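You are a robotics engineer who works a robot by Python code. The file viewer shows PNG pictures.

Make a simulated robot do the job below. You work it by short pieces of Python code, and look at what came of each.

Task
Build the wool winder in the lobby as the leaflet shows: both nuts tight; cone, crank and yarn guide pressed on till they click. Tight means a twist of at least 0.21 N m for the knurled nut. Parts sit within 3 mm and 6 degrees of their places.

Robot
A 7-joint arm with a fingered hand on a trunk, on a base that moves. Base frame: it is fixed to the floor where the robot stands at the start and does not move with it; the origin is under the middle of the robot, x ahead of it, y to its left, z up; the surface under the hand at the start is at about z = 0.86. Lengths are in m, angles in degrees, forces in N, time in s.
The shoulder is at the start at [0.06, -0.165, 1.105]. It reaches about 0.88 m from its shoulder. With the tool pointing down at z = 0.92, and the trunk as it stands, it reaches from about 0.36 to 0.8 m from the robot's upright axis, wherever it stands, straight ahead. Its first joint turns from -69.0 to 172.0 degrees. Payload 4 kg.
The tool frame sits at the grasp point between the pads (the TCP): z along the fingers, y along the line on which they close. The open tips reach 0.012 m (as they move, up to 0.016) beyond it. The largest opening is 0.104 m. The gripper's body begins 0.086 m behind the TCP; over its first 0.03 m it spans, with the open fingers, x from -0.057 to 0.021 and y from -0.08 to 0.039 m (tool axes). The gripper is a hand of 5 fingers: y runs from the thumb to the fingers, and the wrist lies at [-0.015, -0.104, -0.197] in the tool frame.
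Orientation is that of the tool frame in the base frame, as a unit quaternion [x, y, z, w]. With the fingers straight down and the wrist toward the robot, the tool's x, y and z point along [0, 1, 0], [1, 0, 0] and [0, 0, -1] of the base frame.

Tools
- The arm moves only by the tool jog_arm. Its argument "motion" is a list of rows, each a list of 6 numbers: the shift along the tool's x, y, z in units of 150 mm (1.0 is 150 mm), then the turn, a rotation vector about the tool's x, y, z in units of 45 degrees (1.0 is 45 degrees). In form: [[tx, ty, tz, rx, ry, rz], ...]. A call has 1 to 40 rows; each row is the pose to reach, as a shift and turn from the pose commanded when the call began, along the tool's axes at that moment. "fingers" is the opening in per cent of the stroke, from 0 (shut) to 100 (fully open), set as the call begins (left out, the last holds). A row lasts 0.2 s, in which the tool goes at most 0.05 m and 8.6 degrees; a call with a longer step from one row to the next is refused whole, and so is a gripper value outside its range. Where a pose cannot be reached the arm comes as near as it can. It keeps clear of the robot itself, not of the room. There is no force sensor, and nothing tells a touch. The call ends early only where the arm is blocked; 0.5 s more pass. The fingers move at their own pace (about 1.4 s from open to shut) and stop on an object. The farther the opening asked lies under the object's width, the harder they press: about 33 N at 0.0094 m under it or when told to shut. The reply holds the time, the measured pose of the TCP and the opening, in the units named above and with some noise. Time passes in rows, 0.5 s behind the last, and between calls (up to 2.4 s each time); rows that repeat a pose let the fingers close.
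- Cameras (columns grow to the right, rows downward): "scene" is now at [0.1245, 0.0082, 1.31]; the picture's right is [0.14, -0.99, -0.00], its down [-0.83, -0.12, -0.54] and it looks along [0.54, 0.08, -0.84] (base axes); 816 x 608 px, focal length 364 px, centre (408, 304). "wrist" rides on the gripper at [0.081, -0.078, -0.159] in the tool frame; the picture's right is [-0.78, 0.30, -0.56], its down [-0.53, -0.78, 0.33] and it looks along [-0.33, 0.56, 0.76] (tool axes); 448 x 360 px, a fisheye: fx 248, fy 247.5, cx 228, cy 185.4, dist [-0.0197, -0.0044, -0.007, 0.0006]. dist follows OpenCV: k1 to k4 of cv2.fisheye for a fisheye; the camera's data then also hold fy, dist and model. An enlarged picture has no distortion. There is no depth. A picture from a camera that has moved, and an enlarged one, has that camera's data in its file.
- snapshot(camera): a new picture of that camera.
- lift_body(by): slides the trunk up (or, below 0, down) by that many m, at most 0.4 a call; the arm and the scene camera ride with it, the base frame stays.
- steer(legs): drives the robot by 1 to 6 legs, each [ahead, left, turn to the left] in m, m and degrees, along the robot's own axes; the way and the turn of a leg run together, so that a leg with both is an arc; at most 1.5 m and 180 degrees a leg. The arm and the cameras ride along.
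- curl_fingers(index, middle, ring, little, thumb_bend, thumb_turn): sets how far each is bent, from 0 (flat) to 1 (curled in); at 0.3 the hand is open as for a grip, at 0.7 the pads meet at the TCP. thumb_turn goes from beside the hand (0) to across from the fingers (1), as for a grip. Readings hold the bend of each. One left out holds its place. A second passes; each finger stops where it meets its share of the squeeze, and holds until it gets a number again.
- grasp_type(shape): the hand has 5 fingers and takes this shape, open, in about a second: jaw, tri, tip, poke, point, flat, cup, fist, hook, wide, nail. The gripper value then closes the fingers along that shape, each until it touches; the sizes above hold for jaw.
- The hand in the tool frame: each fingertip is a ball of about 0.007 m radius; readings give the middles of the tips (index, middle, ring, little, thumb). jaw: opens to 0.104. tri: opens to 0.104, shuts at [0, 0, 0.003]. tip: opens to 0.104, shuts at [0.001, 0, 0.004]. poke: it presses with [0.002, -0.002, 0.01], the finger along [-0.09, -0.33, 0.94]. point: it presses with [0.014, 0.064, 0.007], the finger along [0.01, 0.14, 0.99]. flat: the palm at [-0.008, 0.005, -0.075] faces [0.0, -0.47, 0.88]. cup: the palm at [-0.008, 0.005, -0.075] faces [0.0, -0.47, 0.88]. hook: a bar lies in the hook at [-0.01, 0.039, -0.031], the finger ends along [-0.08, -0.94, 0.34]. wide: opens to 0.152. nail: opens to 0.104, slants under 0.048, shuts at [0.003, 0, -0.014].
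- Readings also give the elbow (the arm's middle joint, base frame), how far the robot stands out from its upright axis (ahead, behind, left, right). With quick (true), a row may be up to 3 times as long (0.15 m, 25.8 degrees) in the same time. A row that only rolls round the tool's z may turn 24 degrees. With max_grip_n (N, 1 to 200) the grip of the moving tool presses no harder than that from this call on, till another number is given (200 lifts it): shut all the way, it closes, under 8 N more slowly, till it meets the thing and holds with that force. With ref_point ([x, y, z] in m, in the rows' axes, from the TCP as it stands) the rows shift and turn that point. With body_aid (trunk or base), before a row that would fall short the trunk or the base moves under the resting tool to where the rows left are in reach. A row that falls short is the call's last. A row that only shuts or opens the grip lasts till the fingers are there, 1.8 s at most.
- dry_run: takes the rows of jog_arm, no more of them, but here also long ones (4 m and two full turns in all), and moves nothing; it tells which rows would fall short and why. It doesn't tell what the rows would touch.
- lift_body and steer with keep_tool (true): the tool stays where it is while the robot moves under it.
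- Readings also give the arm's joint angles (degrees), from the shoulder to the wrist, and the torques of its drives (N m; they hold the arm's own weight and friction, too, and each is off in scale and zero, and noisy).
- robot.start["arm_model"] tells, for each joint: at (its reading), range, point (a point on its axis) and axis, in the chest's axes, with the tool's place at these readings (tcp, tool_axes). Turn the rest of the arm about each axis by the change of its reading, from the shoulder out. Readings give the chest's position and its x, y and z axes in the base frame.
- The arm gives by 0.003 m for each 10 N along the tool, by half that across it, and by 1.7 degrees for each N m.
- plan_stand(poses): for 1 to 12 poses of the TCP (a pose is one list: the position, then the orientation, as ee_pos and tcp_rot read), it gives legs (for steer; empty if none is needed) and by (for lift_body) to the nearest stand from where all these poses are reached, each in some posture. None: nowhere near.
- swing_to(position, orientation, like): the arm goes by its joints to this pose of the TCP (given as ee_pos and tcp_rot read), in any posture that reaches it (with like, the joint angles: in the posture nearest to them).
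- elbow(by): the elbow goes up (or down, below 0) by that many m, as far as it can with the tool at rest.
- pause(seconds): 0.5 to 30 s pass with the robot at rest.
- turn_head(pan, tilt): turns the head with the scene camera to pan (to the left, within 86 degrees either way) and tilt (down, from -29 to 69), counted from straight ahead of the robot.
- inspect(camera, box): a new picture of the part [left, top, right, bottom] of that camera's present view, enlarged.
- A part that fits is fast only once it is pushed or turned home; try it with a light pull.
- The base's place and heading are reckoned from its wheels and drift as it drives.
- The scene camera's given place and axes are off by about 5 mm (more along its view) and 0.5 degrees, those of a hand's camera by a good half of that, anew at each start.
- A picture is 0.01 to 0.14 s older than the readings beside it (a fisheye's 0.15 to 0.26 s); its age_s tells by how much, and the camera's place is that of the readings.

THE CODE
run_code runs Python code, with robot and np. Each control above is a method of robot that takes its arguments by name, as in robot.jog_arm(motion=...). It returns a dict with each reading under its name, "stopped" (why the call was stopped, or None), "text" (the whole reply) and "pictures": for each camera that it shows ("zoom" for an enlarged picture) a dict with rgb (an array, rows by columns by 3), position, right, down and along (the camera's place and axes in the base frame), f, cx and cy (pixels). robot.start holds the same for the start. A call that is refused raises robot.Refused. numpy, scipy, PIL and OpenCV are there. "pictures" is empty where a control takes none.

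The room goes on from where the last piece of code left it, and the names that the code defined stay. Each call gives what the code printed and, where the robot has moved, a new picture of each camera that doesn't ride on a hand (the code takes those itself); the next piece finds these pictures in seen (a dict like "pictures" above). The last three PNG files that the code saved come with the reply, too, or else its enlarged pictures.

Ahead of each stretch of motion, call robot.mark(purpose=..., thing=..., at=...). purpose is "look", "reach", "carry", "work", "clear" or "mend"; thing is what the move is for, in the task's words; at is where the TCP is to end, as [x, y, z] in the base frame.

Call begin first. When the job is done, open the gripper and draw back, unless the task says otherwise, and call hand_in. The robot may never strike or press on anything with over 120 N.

Request:
begin()

```text
The code runs in /workdir/runs/start0.
t: 0.0
ee_pos: [0.4521, 0.0298, 1.1898]
tcp_rot: [0.707, 0.708, 0.001, -0.001]
finger_gap: 0.1036
shape: jaw
bend: [0.3, 0.3, 0.3, 0.3, 0.3, 0.97]
fingertips: [[0.006, 0.0571, 0.0033], [-0.011, 0.0597, 0.004], [-0.0283, 0.0593, 0.0003], [-0.0425, 0.0571, -0.0192], [0.0, -0.0593, 0.0024]]
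joint angles: [112.0, 20.0, -62.5, 103.6, -99.6, 114.5, -101.9]
joint torques: [13.07, 0.02, 6.01, -2.53, -0.85, -0.26, 0.07]
elbow: [0.3561, -0.262, 1.2353]
trunk travel left (down, up): [-0.6, 0.31]
robot x, y, heading: [-0.0004, 0.0005, 0.0]
stands out: [0.528, 0.24, 0.24, 0.337]
chest position: [0.0028, -0.0016, 1.1049]
chest axes: [[1.0, 0.0, -0.0025], [0.0, 1.0, 0.0015], [0.0025, -0.0015, 1.0]]
head pan, tilt: [8.1, 57.0]
at 0 s; pictures: scene
```

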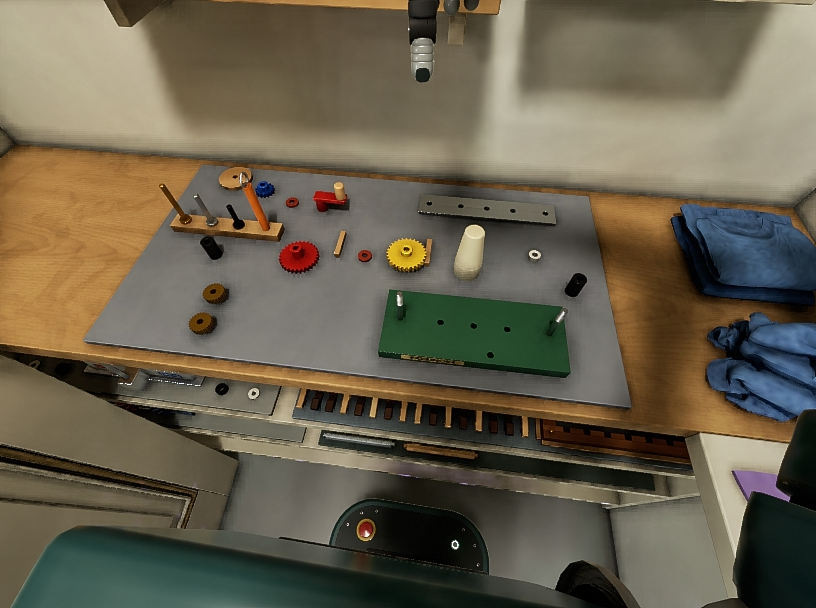

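```python
print(robot.start.keys())
print(robot.start['arm_model'])
from PIL import Image
s=robot.snapshot(camera='wrist')
Image.fromarray(s['pictures']['wrist']['rgb']).resize((896,720)).save('w.png')
print({k:v for k,v in s['pictures']['wrist'].items() if k!='rgb'})
z=robot.inspect(camera='scene',box=[150,150,390,350])
Image.fromarray(z['pictures']['zoom']['rgb']).save('z1.png')
print(z['pictures']['zoom']['rgb'].shape,{k:v for k,v in z['pictures']['zoom'].items() if k!='rgb'})
z=robot.inspect(camera='scene',box=[360,180,620,390])
Image.fromarray(z['pictures']['zoom']['rgb']).save('z2.png')
```

```text
dict_keys(['stopped', 'text', 't', 'ee_pos', 'tcp_rot', 'finger_gap', 'shape', 'bend', 'fingertips', 'joint angles', 'joint torques', 'elbow', 'trunk travel left (down, up)', 'robot x, y, heading', 'stands out', 'chest position', 'chest axes', 'head pan, tilt', 'pictures', 'arm_model'])
{'at': [112.01, 19.97, -62.47, 103.59, -99.56, 114.53, -101.92], 'range': [[-66.0, 170.0], [-23.0, 147.0], [-147.0, 147.0], [2.0, 144.0], [-164.0, 164.0], [-115.0, 115.0], [-172.0, 172.0]], 'point': [[0.0572, -0.0934, 0.0002], [0.0572, -0.1634, 0.0003], [0.146, -0.1982, 0.0365], [0.3553, -0.2626, 0.1318], [0.3623, -0.1741, 0.1866], [0.3403, 0.0198, 0.2829], [0.3735, 0.0197, 0.2391]], 'axis': [[0.0, -1.0, 0.0015], [0.3772, -0.0014, -0.9261], [0.8705, -0.3409, 0.355], [-0.4806, -0.4334, 0.7624], [-0.1014, 0.891, 0.4425], [-0.7791, 0.2055, -0.5923], [0.605, -0.0016, -0.7963]], 'slides': [False, False, False, False, False, False, False], 'tcp': [0.4455, 0.0344, 0.086], 'tool_axes': [[0.0001, 1.0, -0.0019], [1.0, -0.0001, 0.0039], [0.0039, -0.0019, -1.0]]}
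{'position': array([0.3727, 0.1123, 1.3491]), 'right': array([ 0.2972, -0.7766,  0.5556]), 'down': array([-0.7768, -0.5349, -0.3322]), 'along': array([ 0.5552, -0.3328, -0.7622]), 'f': 248.0, 'cx': 228.0, 'cy': 185.4, 'fy': 247.5, 'dist': array([-0.0197, -0.0044, -0.007 ,  0.0006]), 'model': 'fisheye', 'age_s': 0.243}
(608, 816, 3) {'position': array([0.1245, 0.0082, 1.31  ]), 'right': array([ 0.1409, -0.99  , -0.0018]), 'down': array([-0.8314, -0.1173, -0.5432]), 'along': array([ 0.5376,  0.078 , -0.8396]), 'f': 1106.7, 'cx': 827.5, 'cy': 468.2, 'age_s': 0.034}
at 0 s; pictures: w.png, z1.png, z2.png
```

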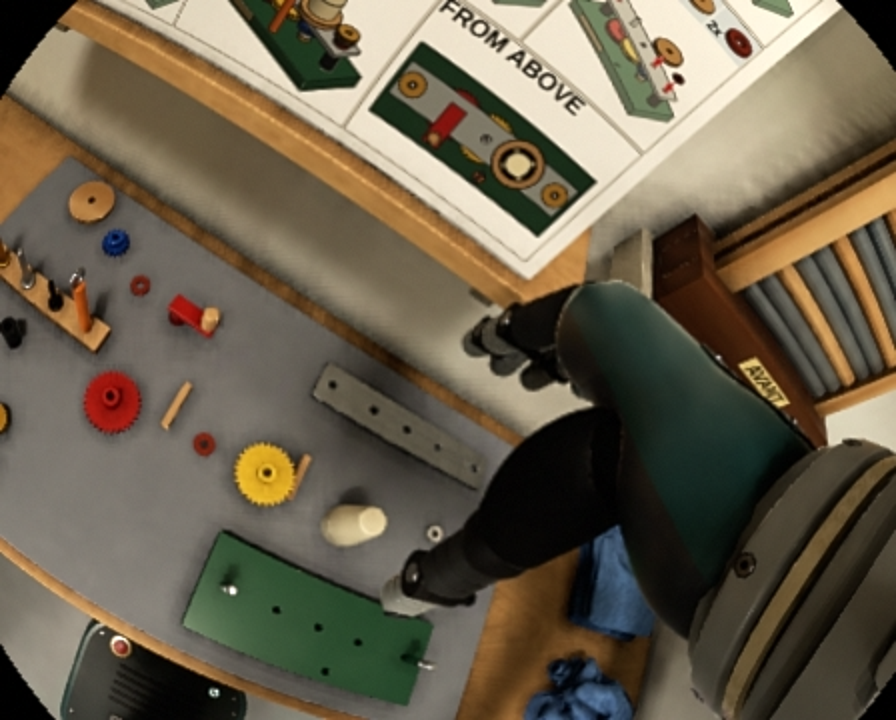

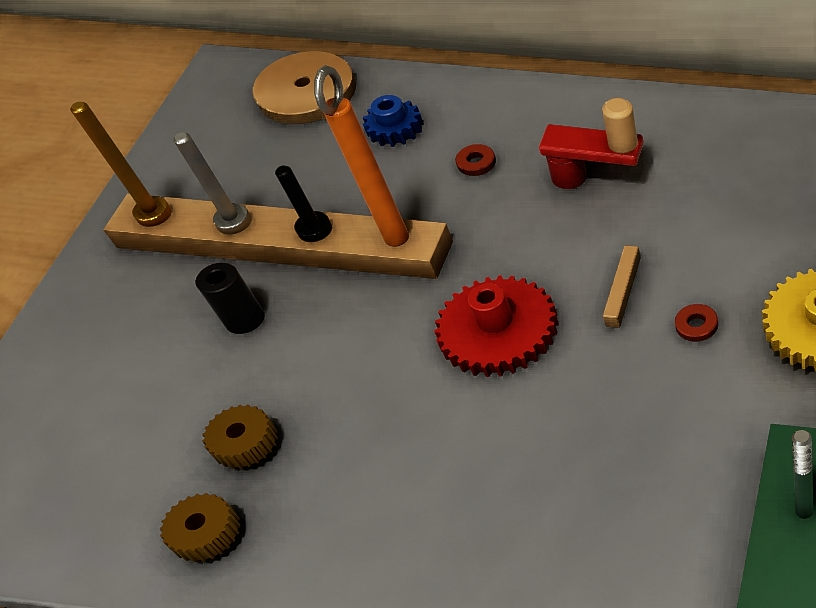

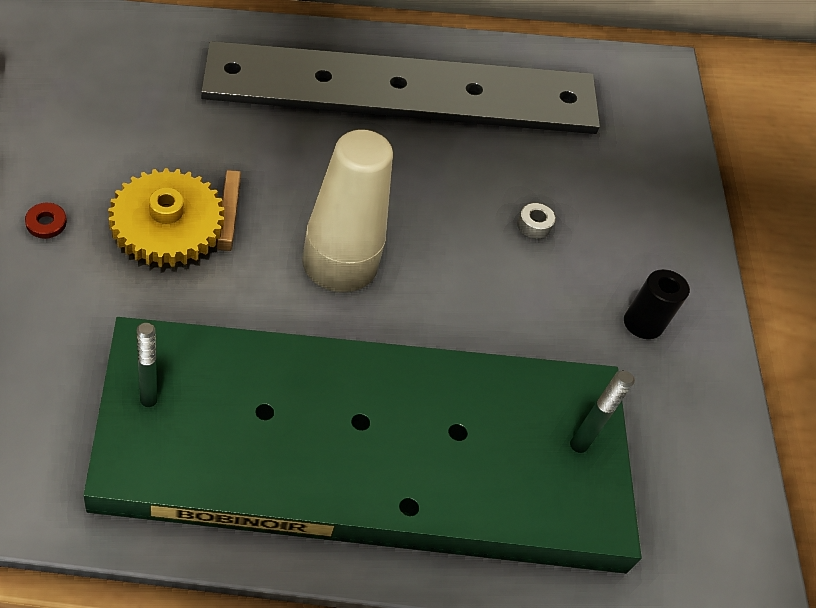

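```python
import pickle
P0=robot.start['pictures']['scene']
Z0=[]
# store sharp zooms of the table first (free)
for box in [[150,150,286,252],[250,160,386,262],[170,220,306,350],[270,215,406,317],[370,200,506,302],[410,170,570,290],[480,215,616,317],[370,275,506,377],[460,280,596,382]]:
    Z0.append(robot.inspect(camera='scene',box=box)['pictures']['zoom'])
robot.mark(purpose='look',thing='leaflet',at=[0.452,0.03,1.19])
r=robot.turn_head(pan=8,tilt=5)
print(r['text'])
```

```text
t: 1.6
ee_pos: [0.4522, 0.0295, 1.1895]
tcp_rot: [0.707, 0.708, 0.001, -0.001]
finger_gap: 0.1036
shape: jaw
bend: [0.3, 0.3, 0.3, 0.3, 0.3, 0.97]
fingertips: [[0.006, 0.0571, 0.0033], [-0.011, 0.0597, 0.004], [-0.0283, 0.0593, 0.0003], [-0.0425, 0.0571, -0.0192], [0.0, -0.0593, 0.0024]]
joint angles: [111.9, 20.0, -62.4, 103.6, -99.5, 114.5, -101.9]
joint torques: [13.97, -0.57, 6.07, -2.2, -0.87, -0.27, 0.02]
elbow: [0.3552, -0.2657, 1.2335]
trunk travel left (down, up): [-0.6, 0.31]
robot x, y, heading: [-0.0004, 0.0005, 0.0]
stands out: [0.528, 0.24, 0.24, 0.337]
chest position: [0.0028, -0.0016, 1.1049]
chest axes: [[1.0, 0.0, -0.0025], [0.0, 1.0, 0.0015], [0.0025, -0.0015, 1.0]]
head pan, tilt: [8.1, 5.0]
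at 2 s; pictures: scene, 011_zoom.png, 012_zoom.png, 013_zoom.png
```

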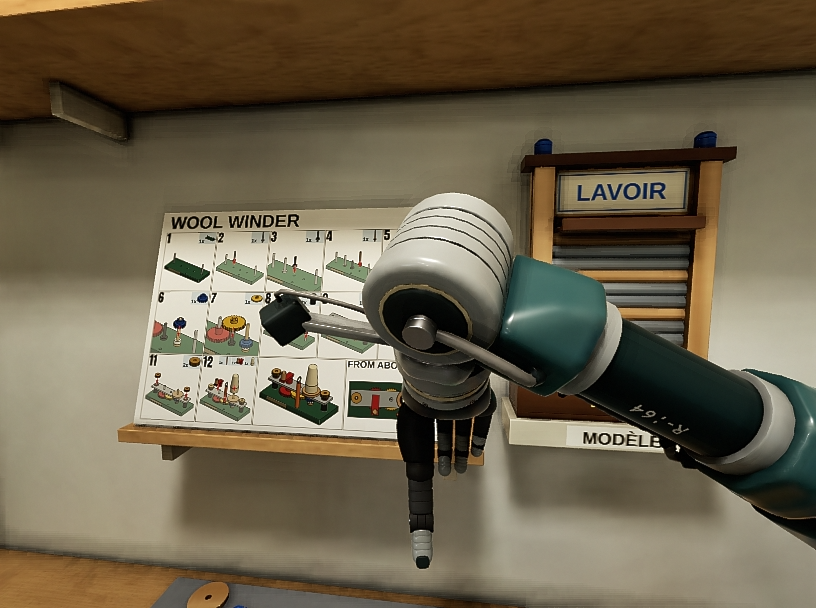

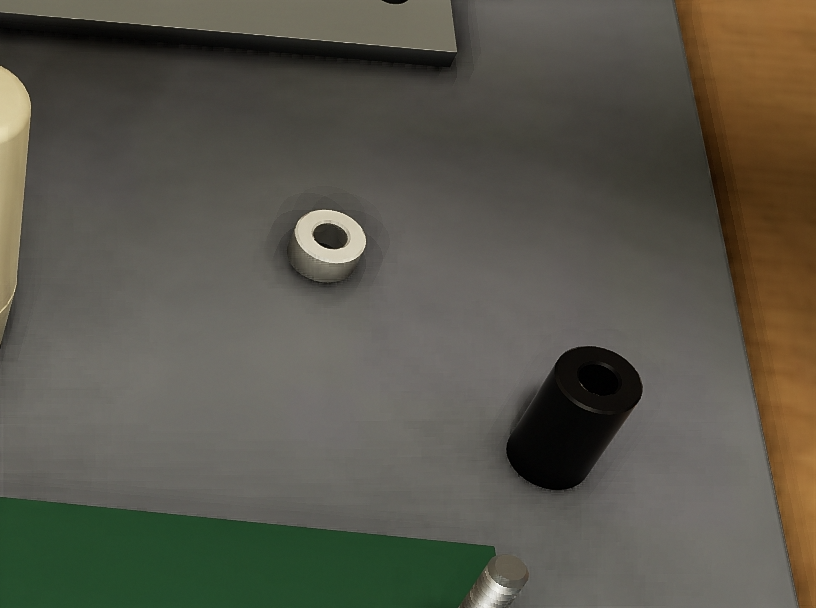

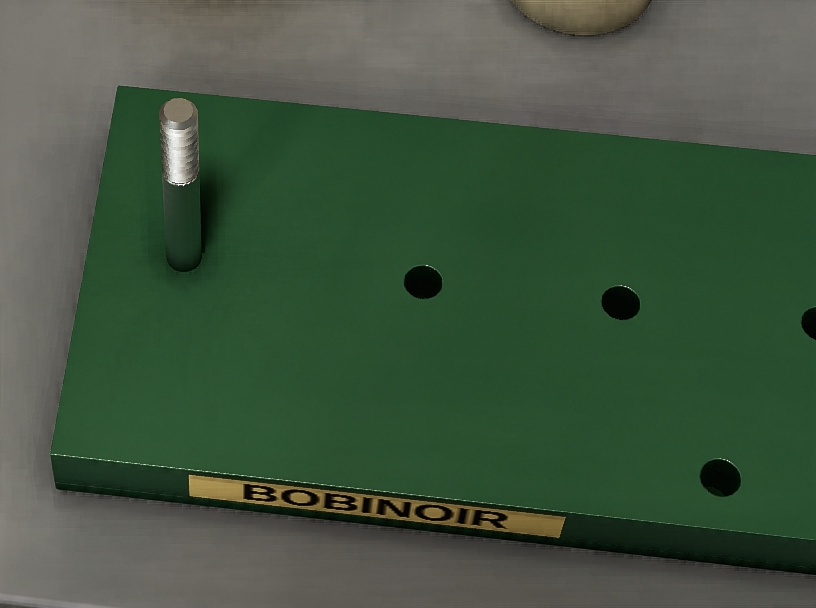

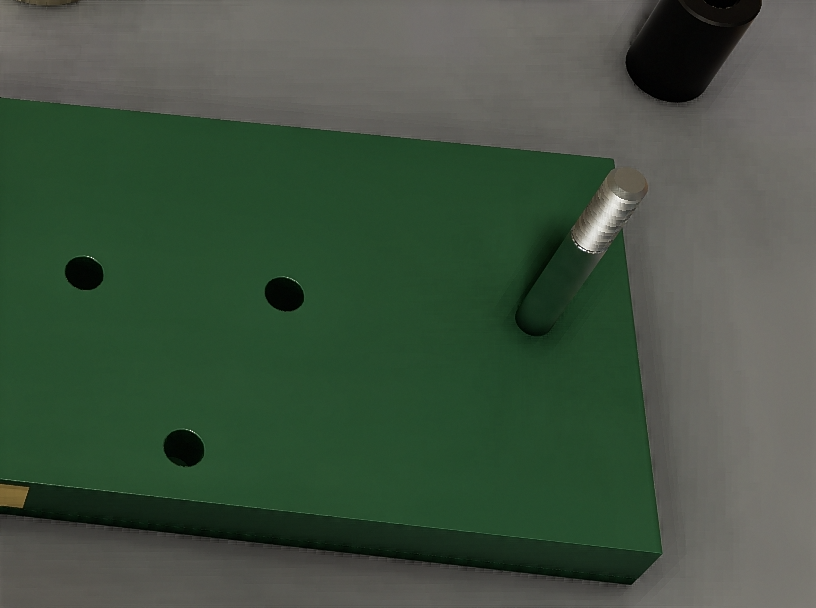

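```python
def zoom(box,name,cam='scene'):
    z=robot.inspect(camera=cam,box=[int(b) for b in box])['pictures']['zoom']
    Image.fromarray(z['rgb']).save(name)
    return z
zoom([155,205,285,302],'a.png');zoom([262,205,398,302],'b.png');zoom([145,280,275,365],'c.png')
```

```text
at 2 s; pictures: a.png, b.png, c.png
```

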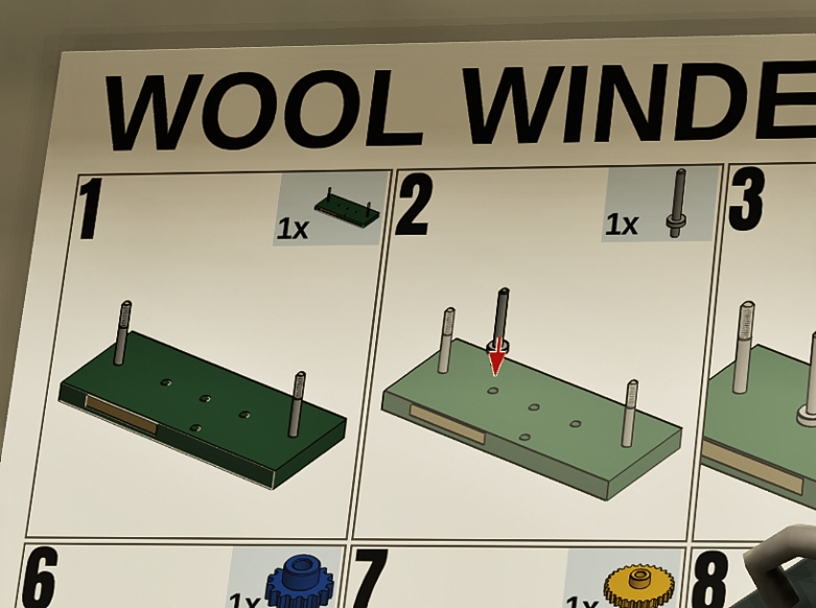

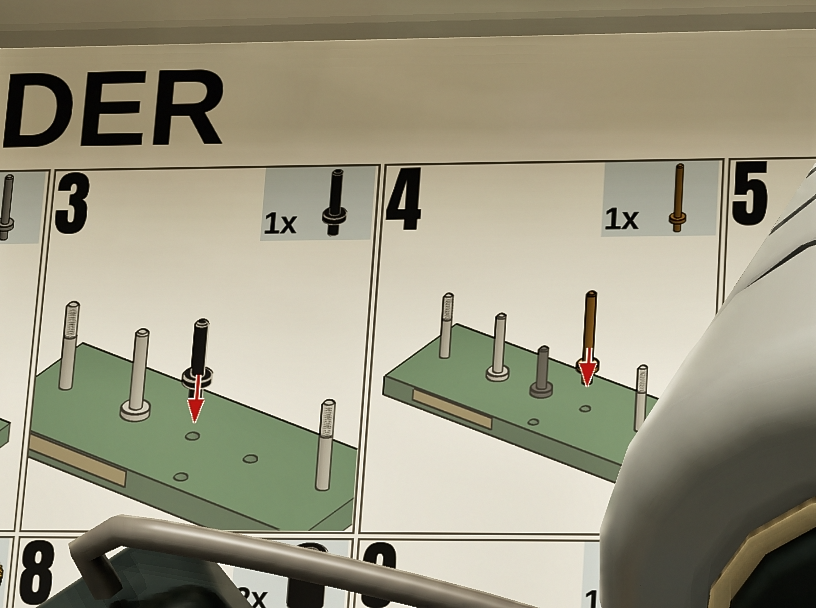

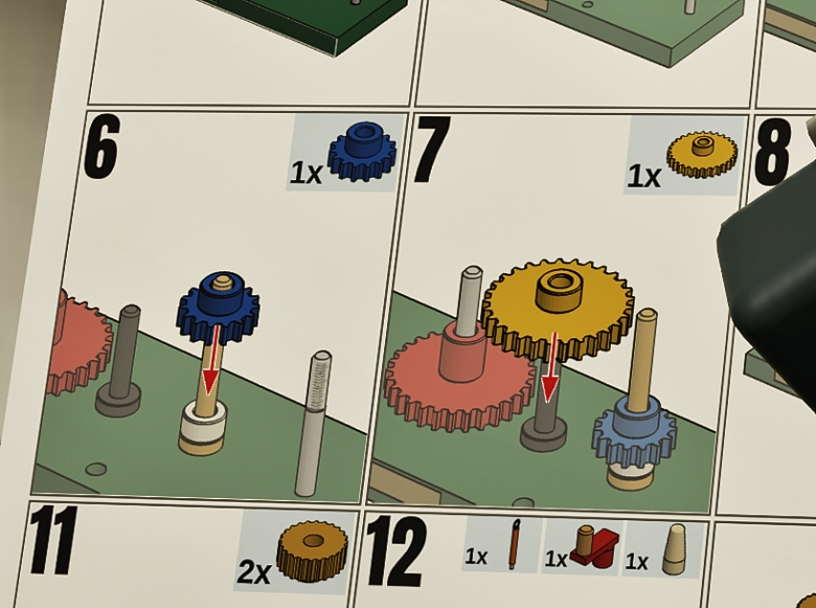

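```python
zoom([135,345,260,430],'a.png');zoom([250,345,405,440],'b.png');zoom([150,0,420,140],'c.png','wrist')
```

```text
at 2 s; pictures: a.png, b.png, c.png
```

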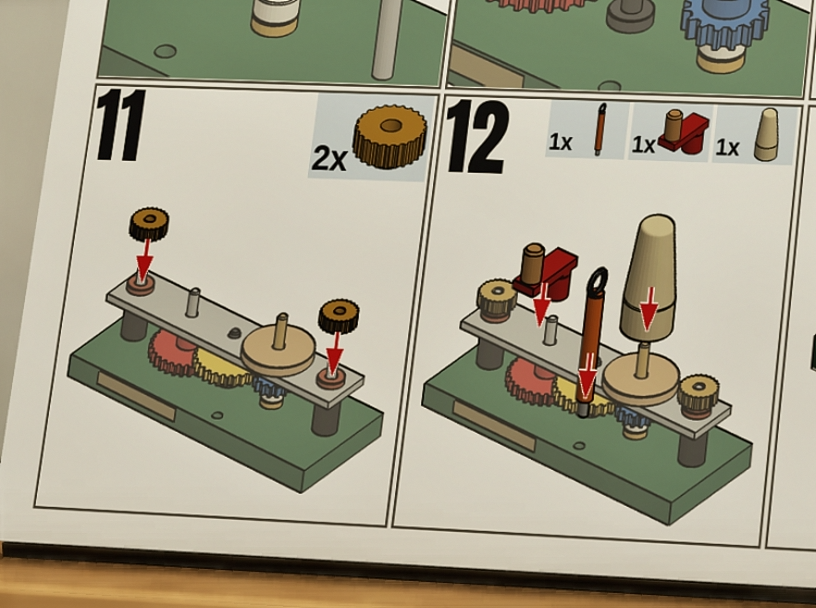

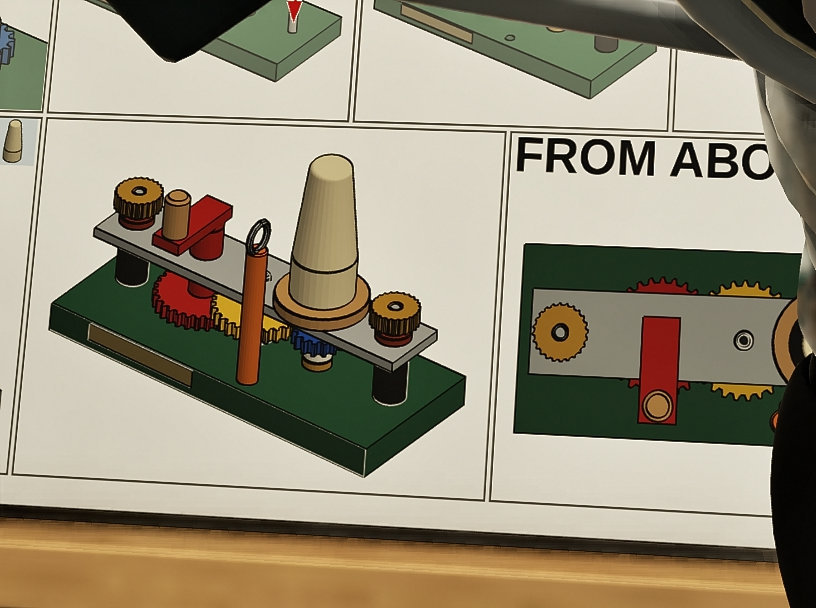

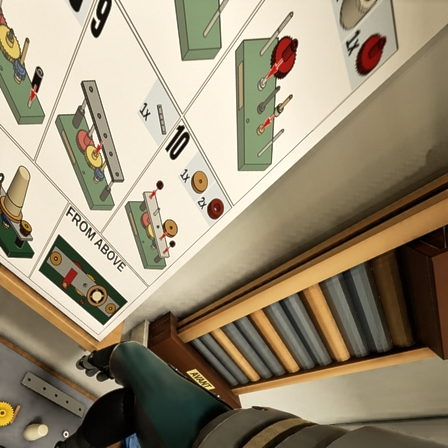

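```python
def zoom(box,name,cam='scene',rot=0,sc=1):
    z=robot.inspect(camera=cam,box=[int(b) for b in box])['pictures']['zoom']
    im=Image.fromarray(z['rgb'])
    if sc!=1: im=im.resize((int(im.width*sc),int(im.height*sc)),Image.LANCZOS)
    if rot: im=im.rotate(rot,Image.BICUBIC,expand=True)
    im.save(name)
    return z
z=zoom([270,0,390,75],'a.png','wrist',45,2)
print({k:v for k,v in z.items() if k!='rgb'},z['rgb'].shape)
zoom([260,0,330,60],'b.png','wrist',40,2)
zoom([180,0,280,60],'c.png','wrist',35,2)
```

```text
{'position': array([0.373 , 0.1118, 1.3489]), 'right': array([ 0.2978, -0.7771,  0.5545]), 'down': array([-0.7772, -0.5346, -0.3319]), 'along': array([ 0.5544, -0.3321, -0.7631]), 'f': 495.0, 'cx': -91.5, 'cy': 653.5, 'age_s': 0.244} (448, 448, 3)
at 2 s; pictures: a.png, b.png, c.png
```

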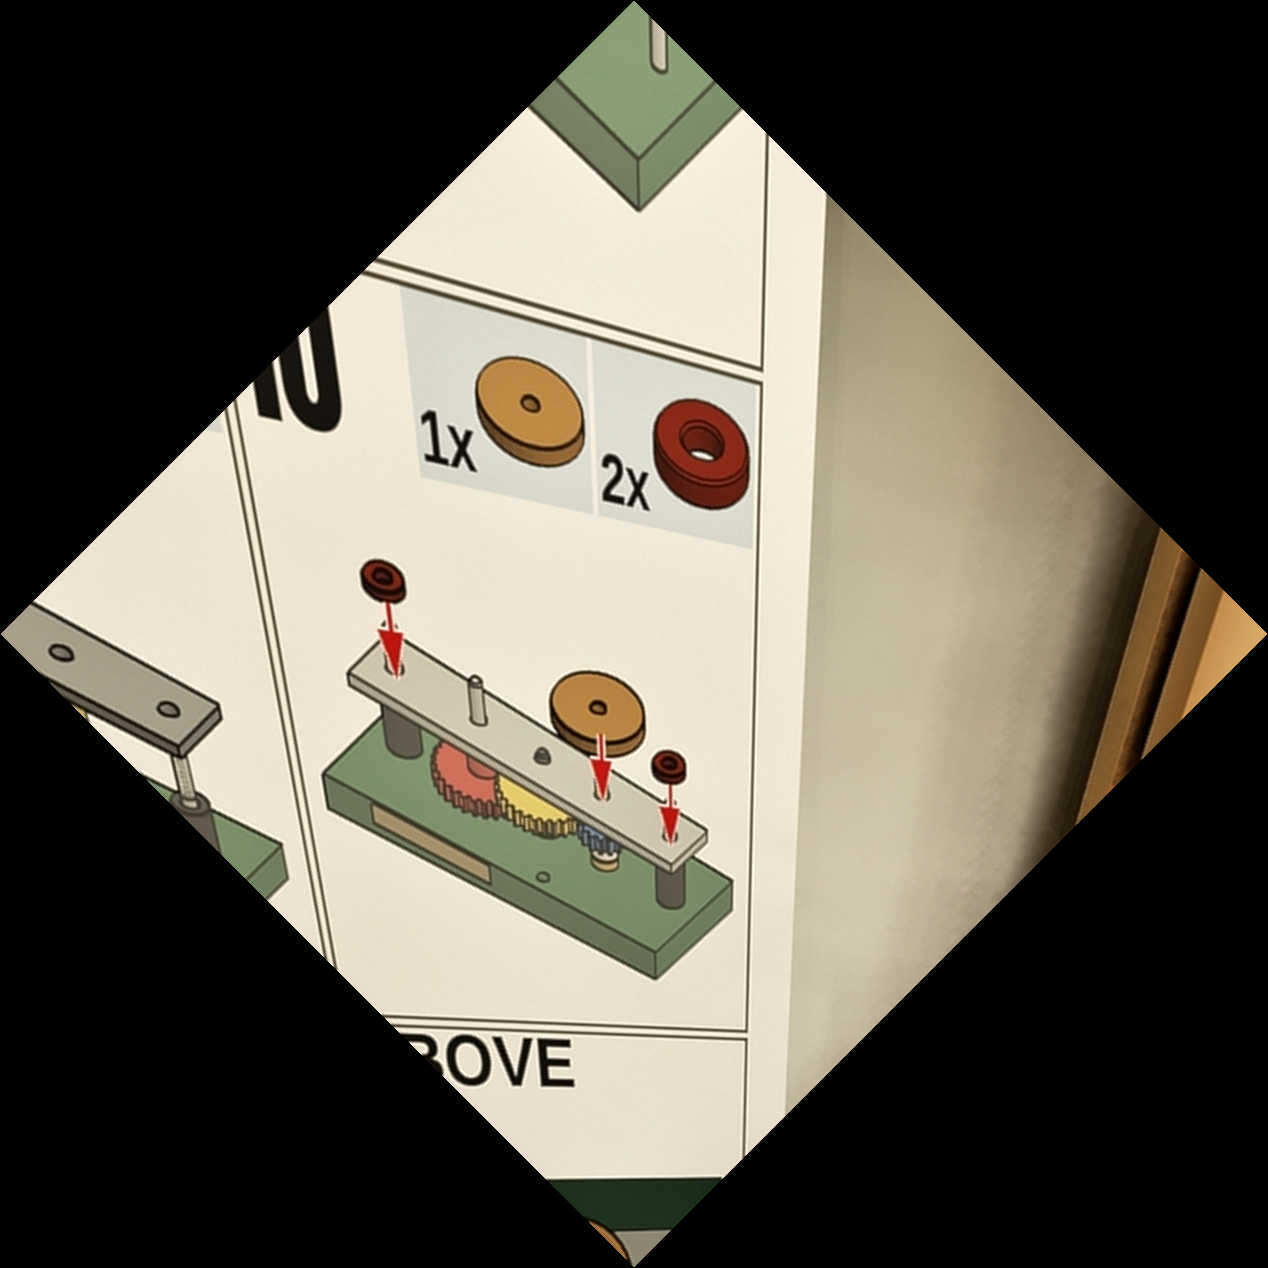

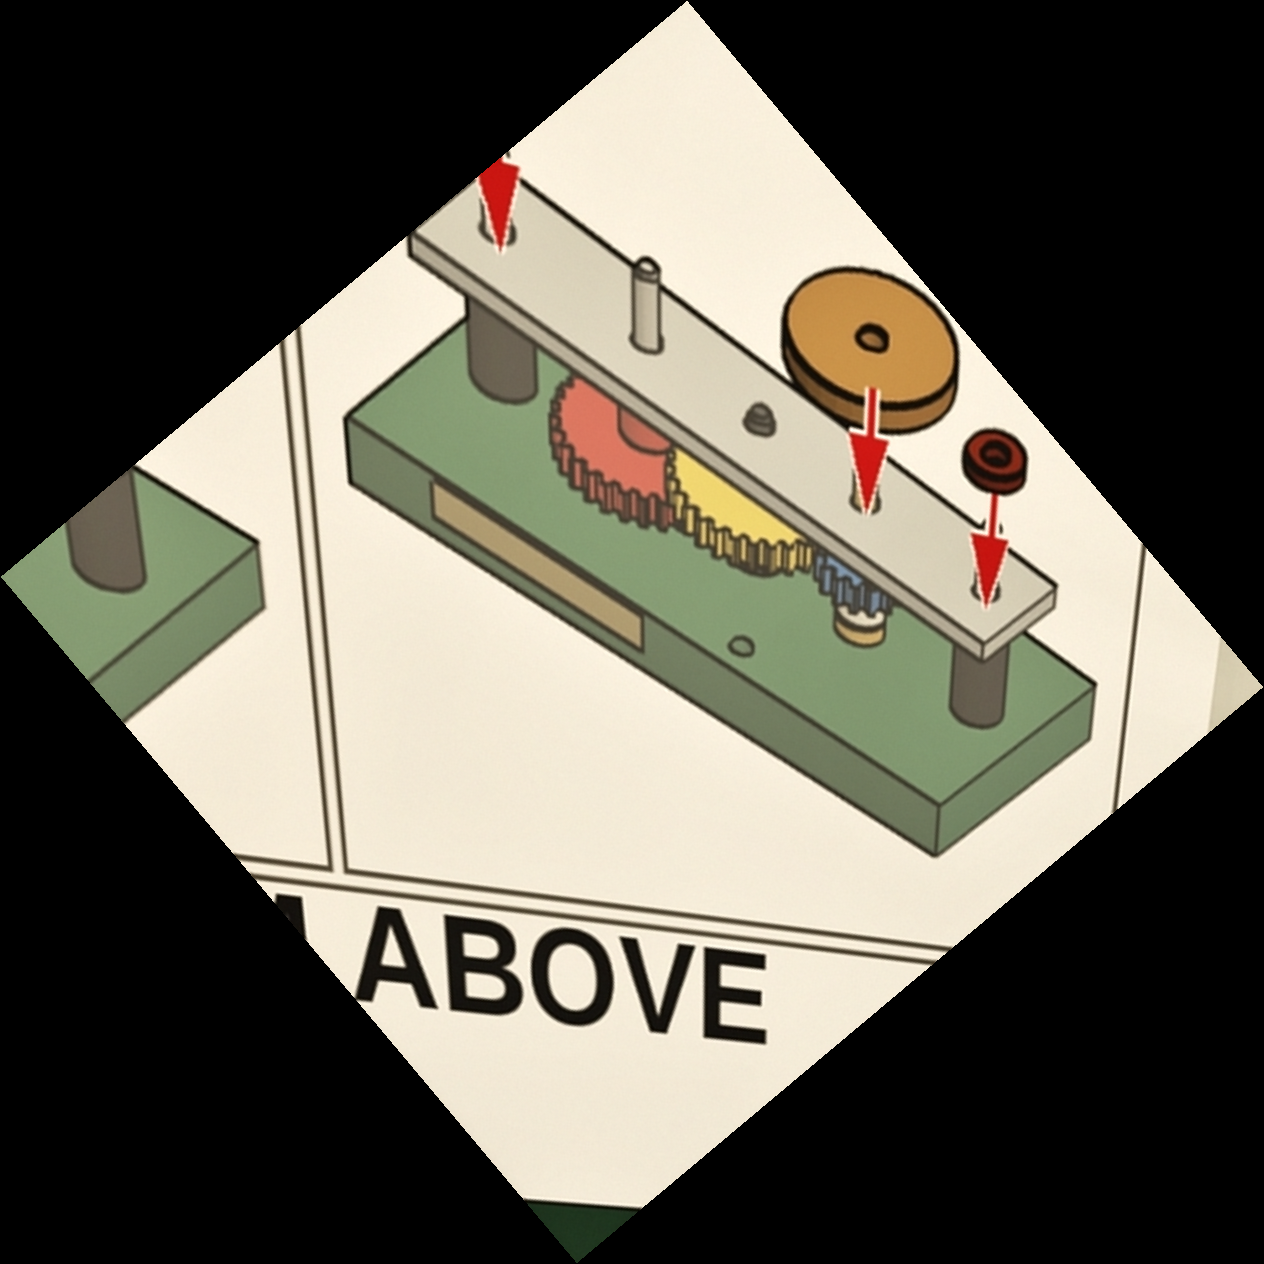

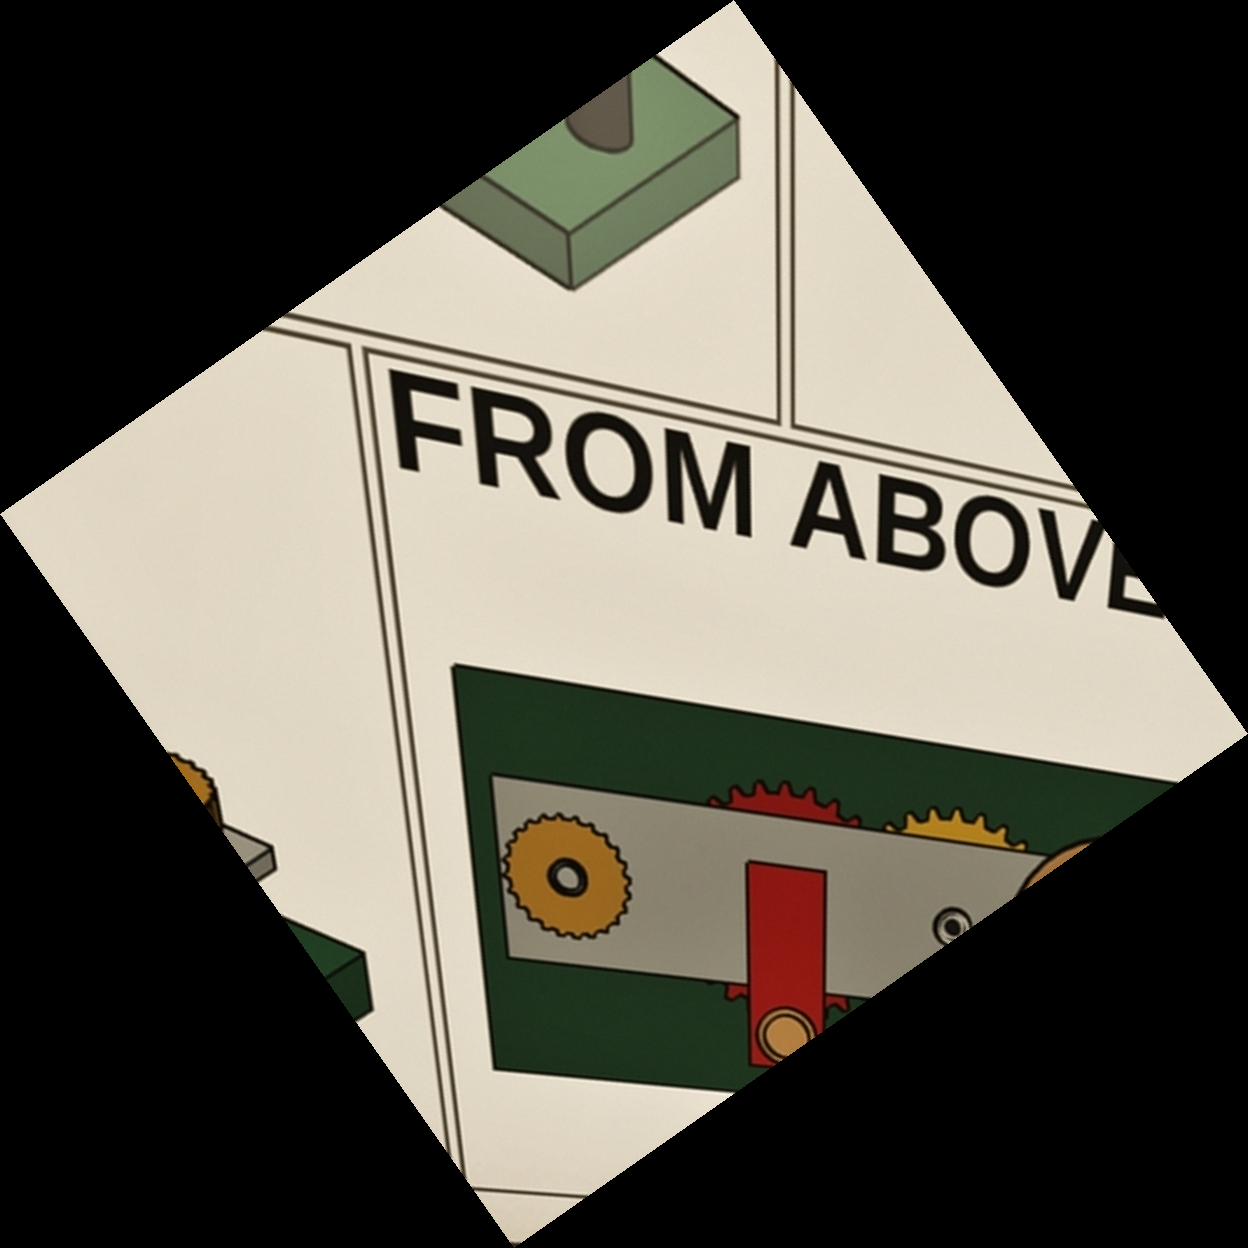

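```python
z=zoom([290,0,448,110],'a.png','wrist',45,2)
z=zoom([150,0,330,40],'b.png','wrist',40,2)
z=zoom([200,20,320,130],'c.png','wrist',40,2)
```

```text
at 2 s; pictures: a.png, b.png, c.png
```

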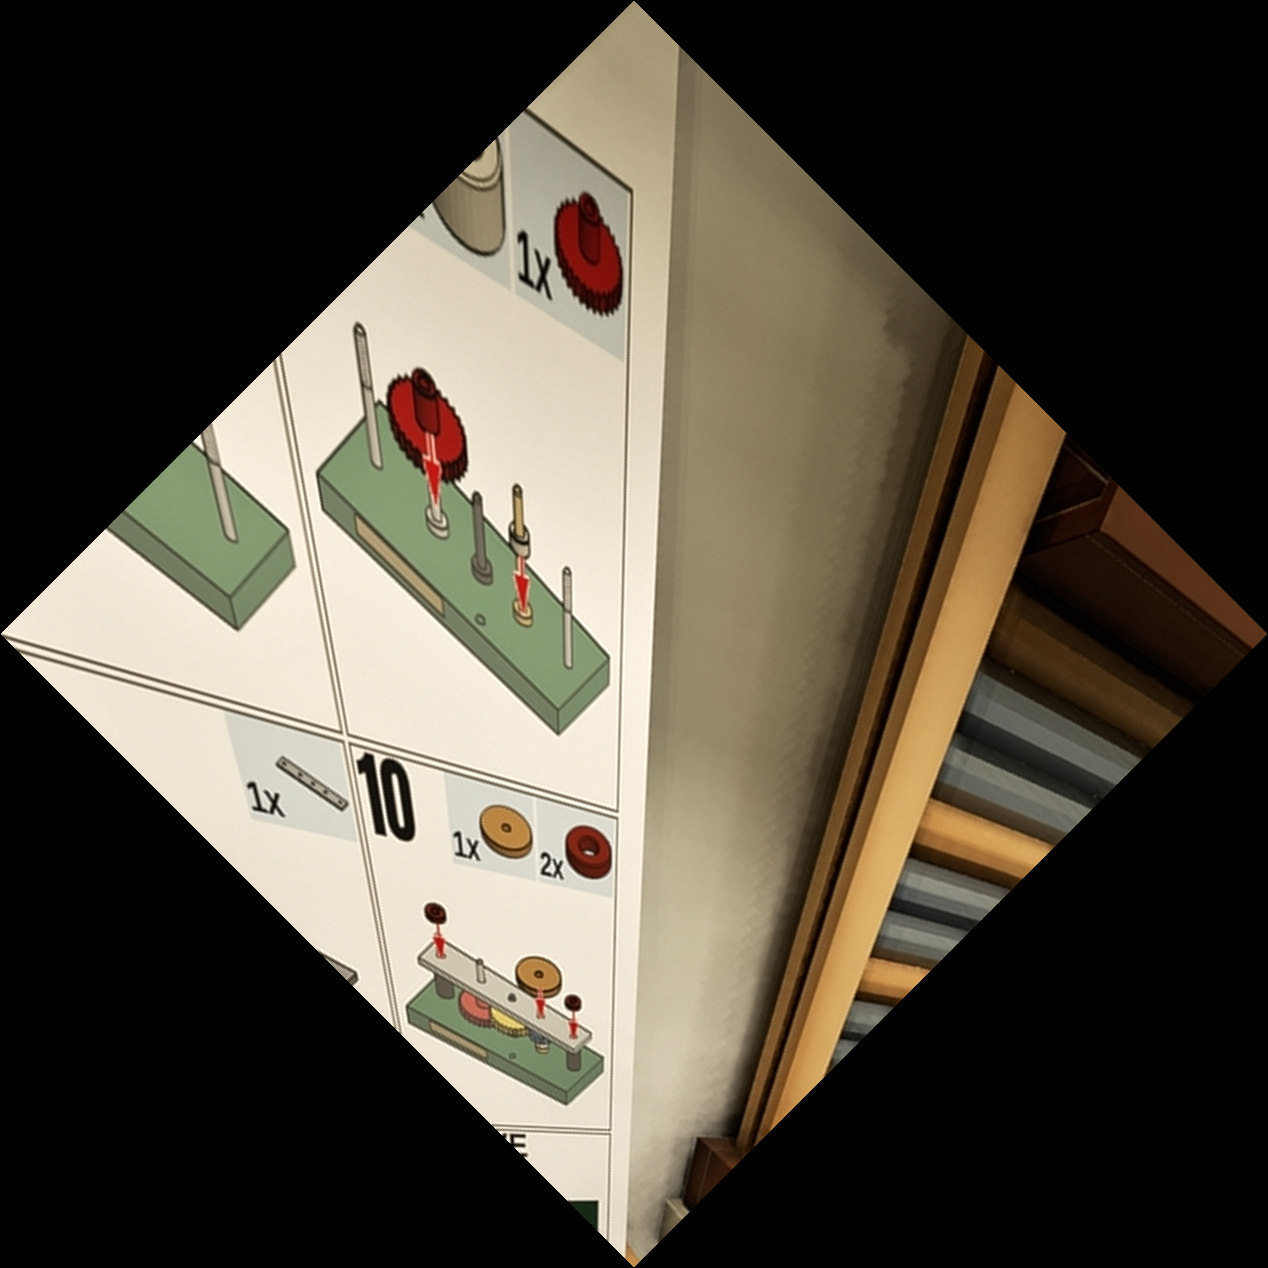

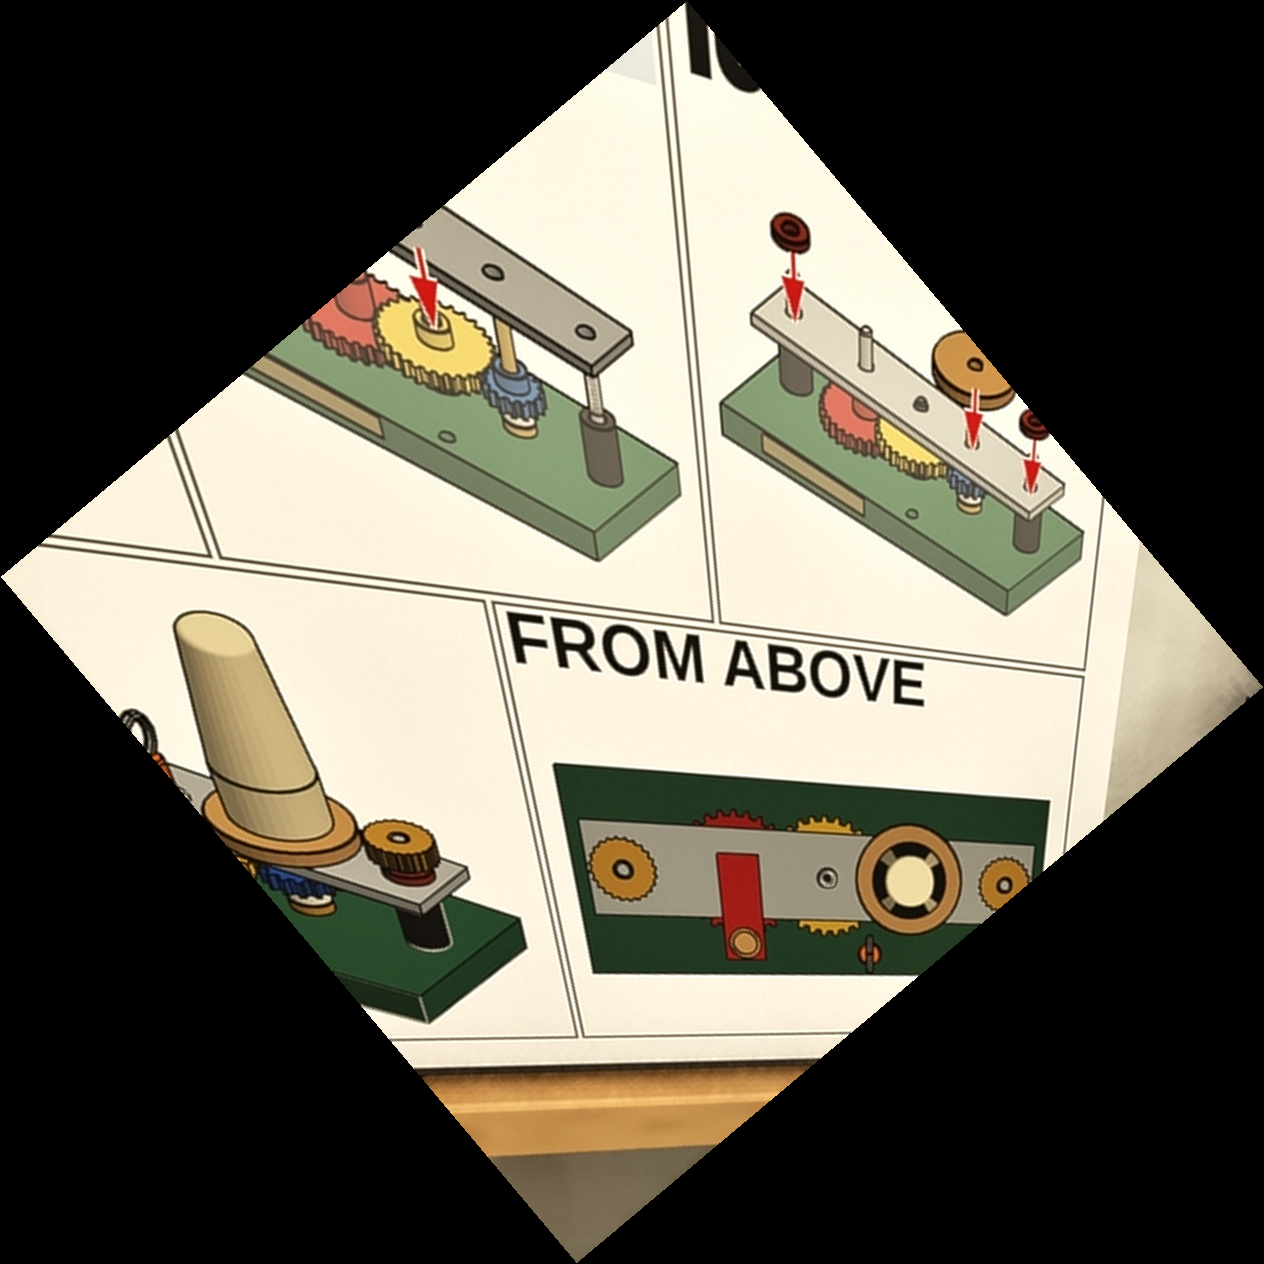

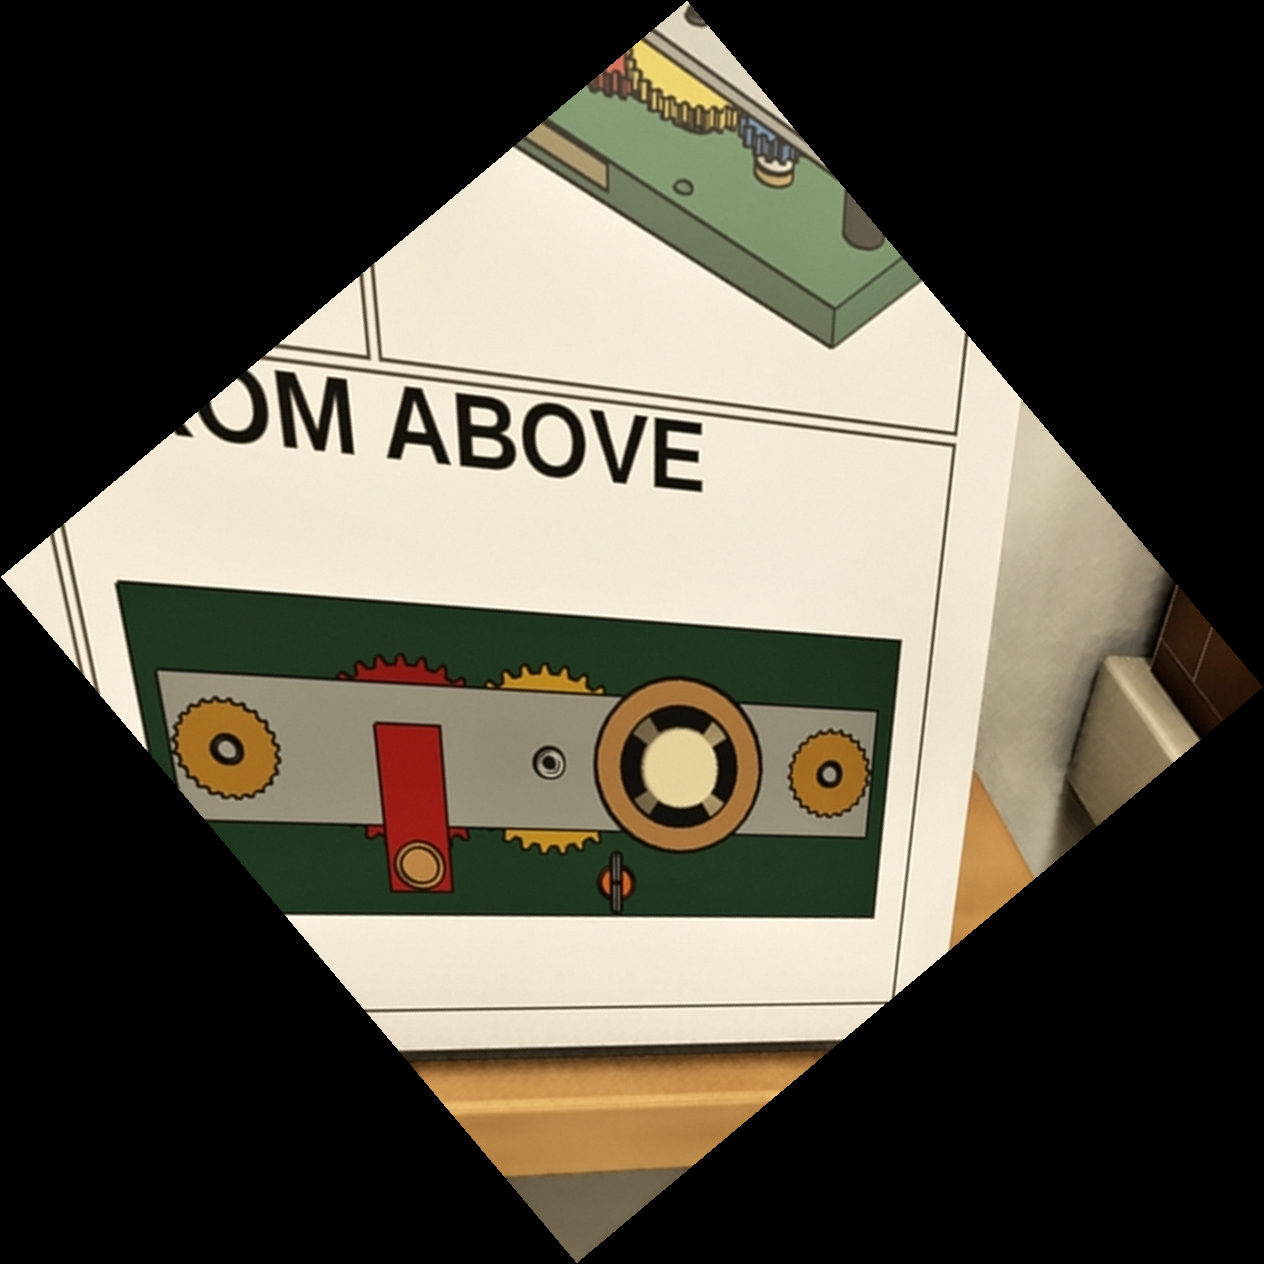

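```python
import time
for i,n in zip([0,1,2],'abc'): Image.fromarray(Z0[i]['rgb']).save(n+'.png')
for z in Z0: print(z['f'],z['cx'],z['cy'],z['rgb'].shape)
```

```text
2170.0 1540.5 918.0 (608, 816, 3)
2170.0 944.5 858.4 (608, 816, 3)
1702.6 1203.1 392.9 (608, 816, 3)
2170.0 825.3 530.5 (608, 816, 3)
2170.0 229.2 619.9 (608, 816, 3)
1844.5 -7.5 678.9 (608, 816, 3)
2170.0 -426.5 530.5 (608, 816, 3)
2170.0 229.2 172.9 (608, 816, 3)
2170.0 -307.3 143.1 (608, 816, 3)
at 2 s; pictures: a.png, b.png, c.png
```

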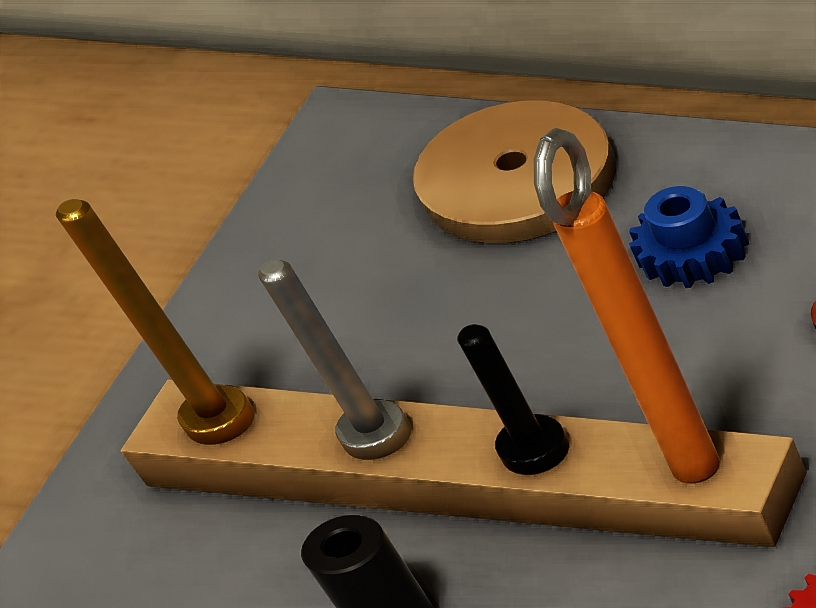

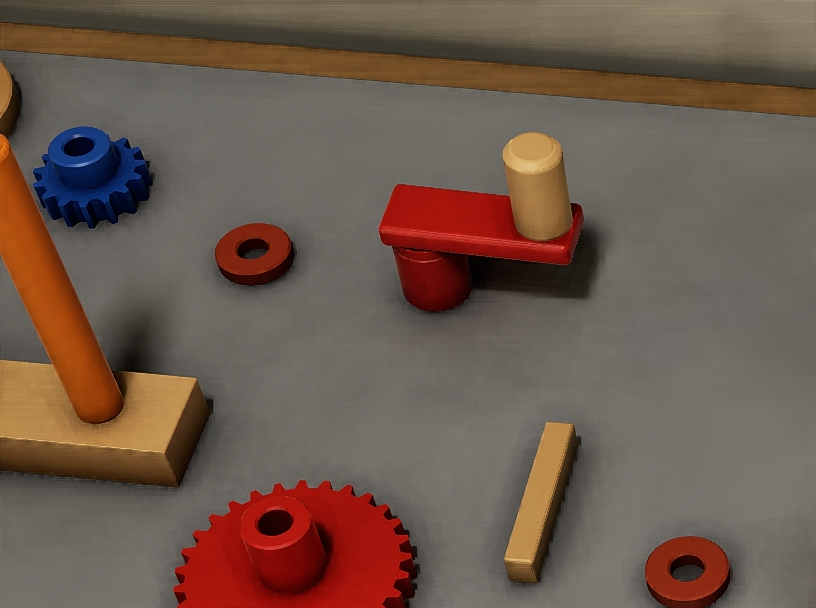

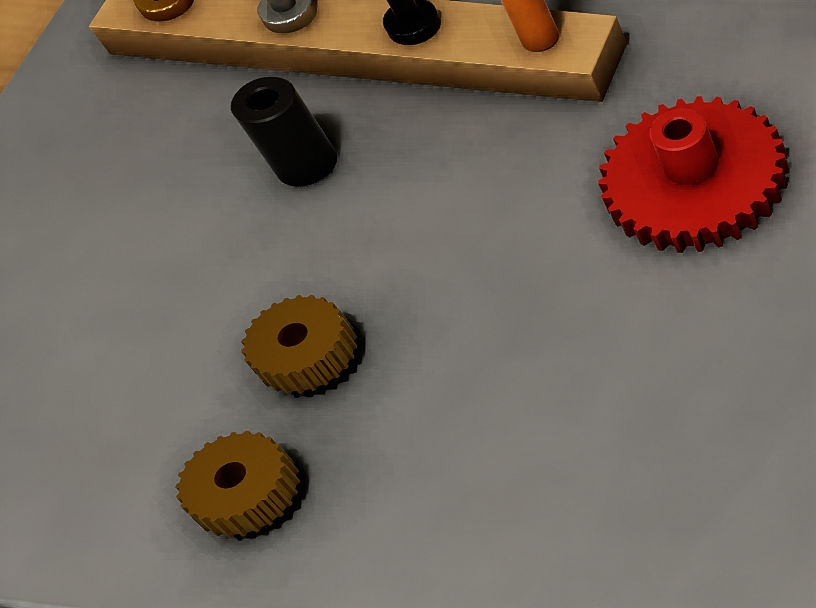

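```python
for i,n in zip([3,4,5],'abc'): Image.fromarray(Z0[i]['rgb']).save(n+'.png')
```

```text
at 2 s; pictures: a.png, b.png, c.png
```

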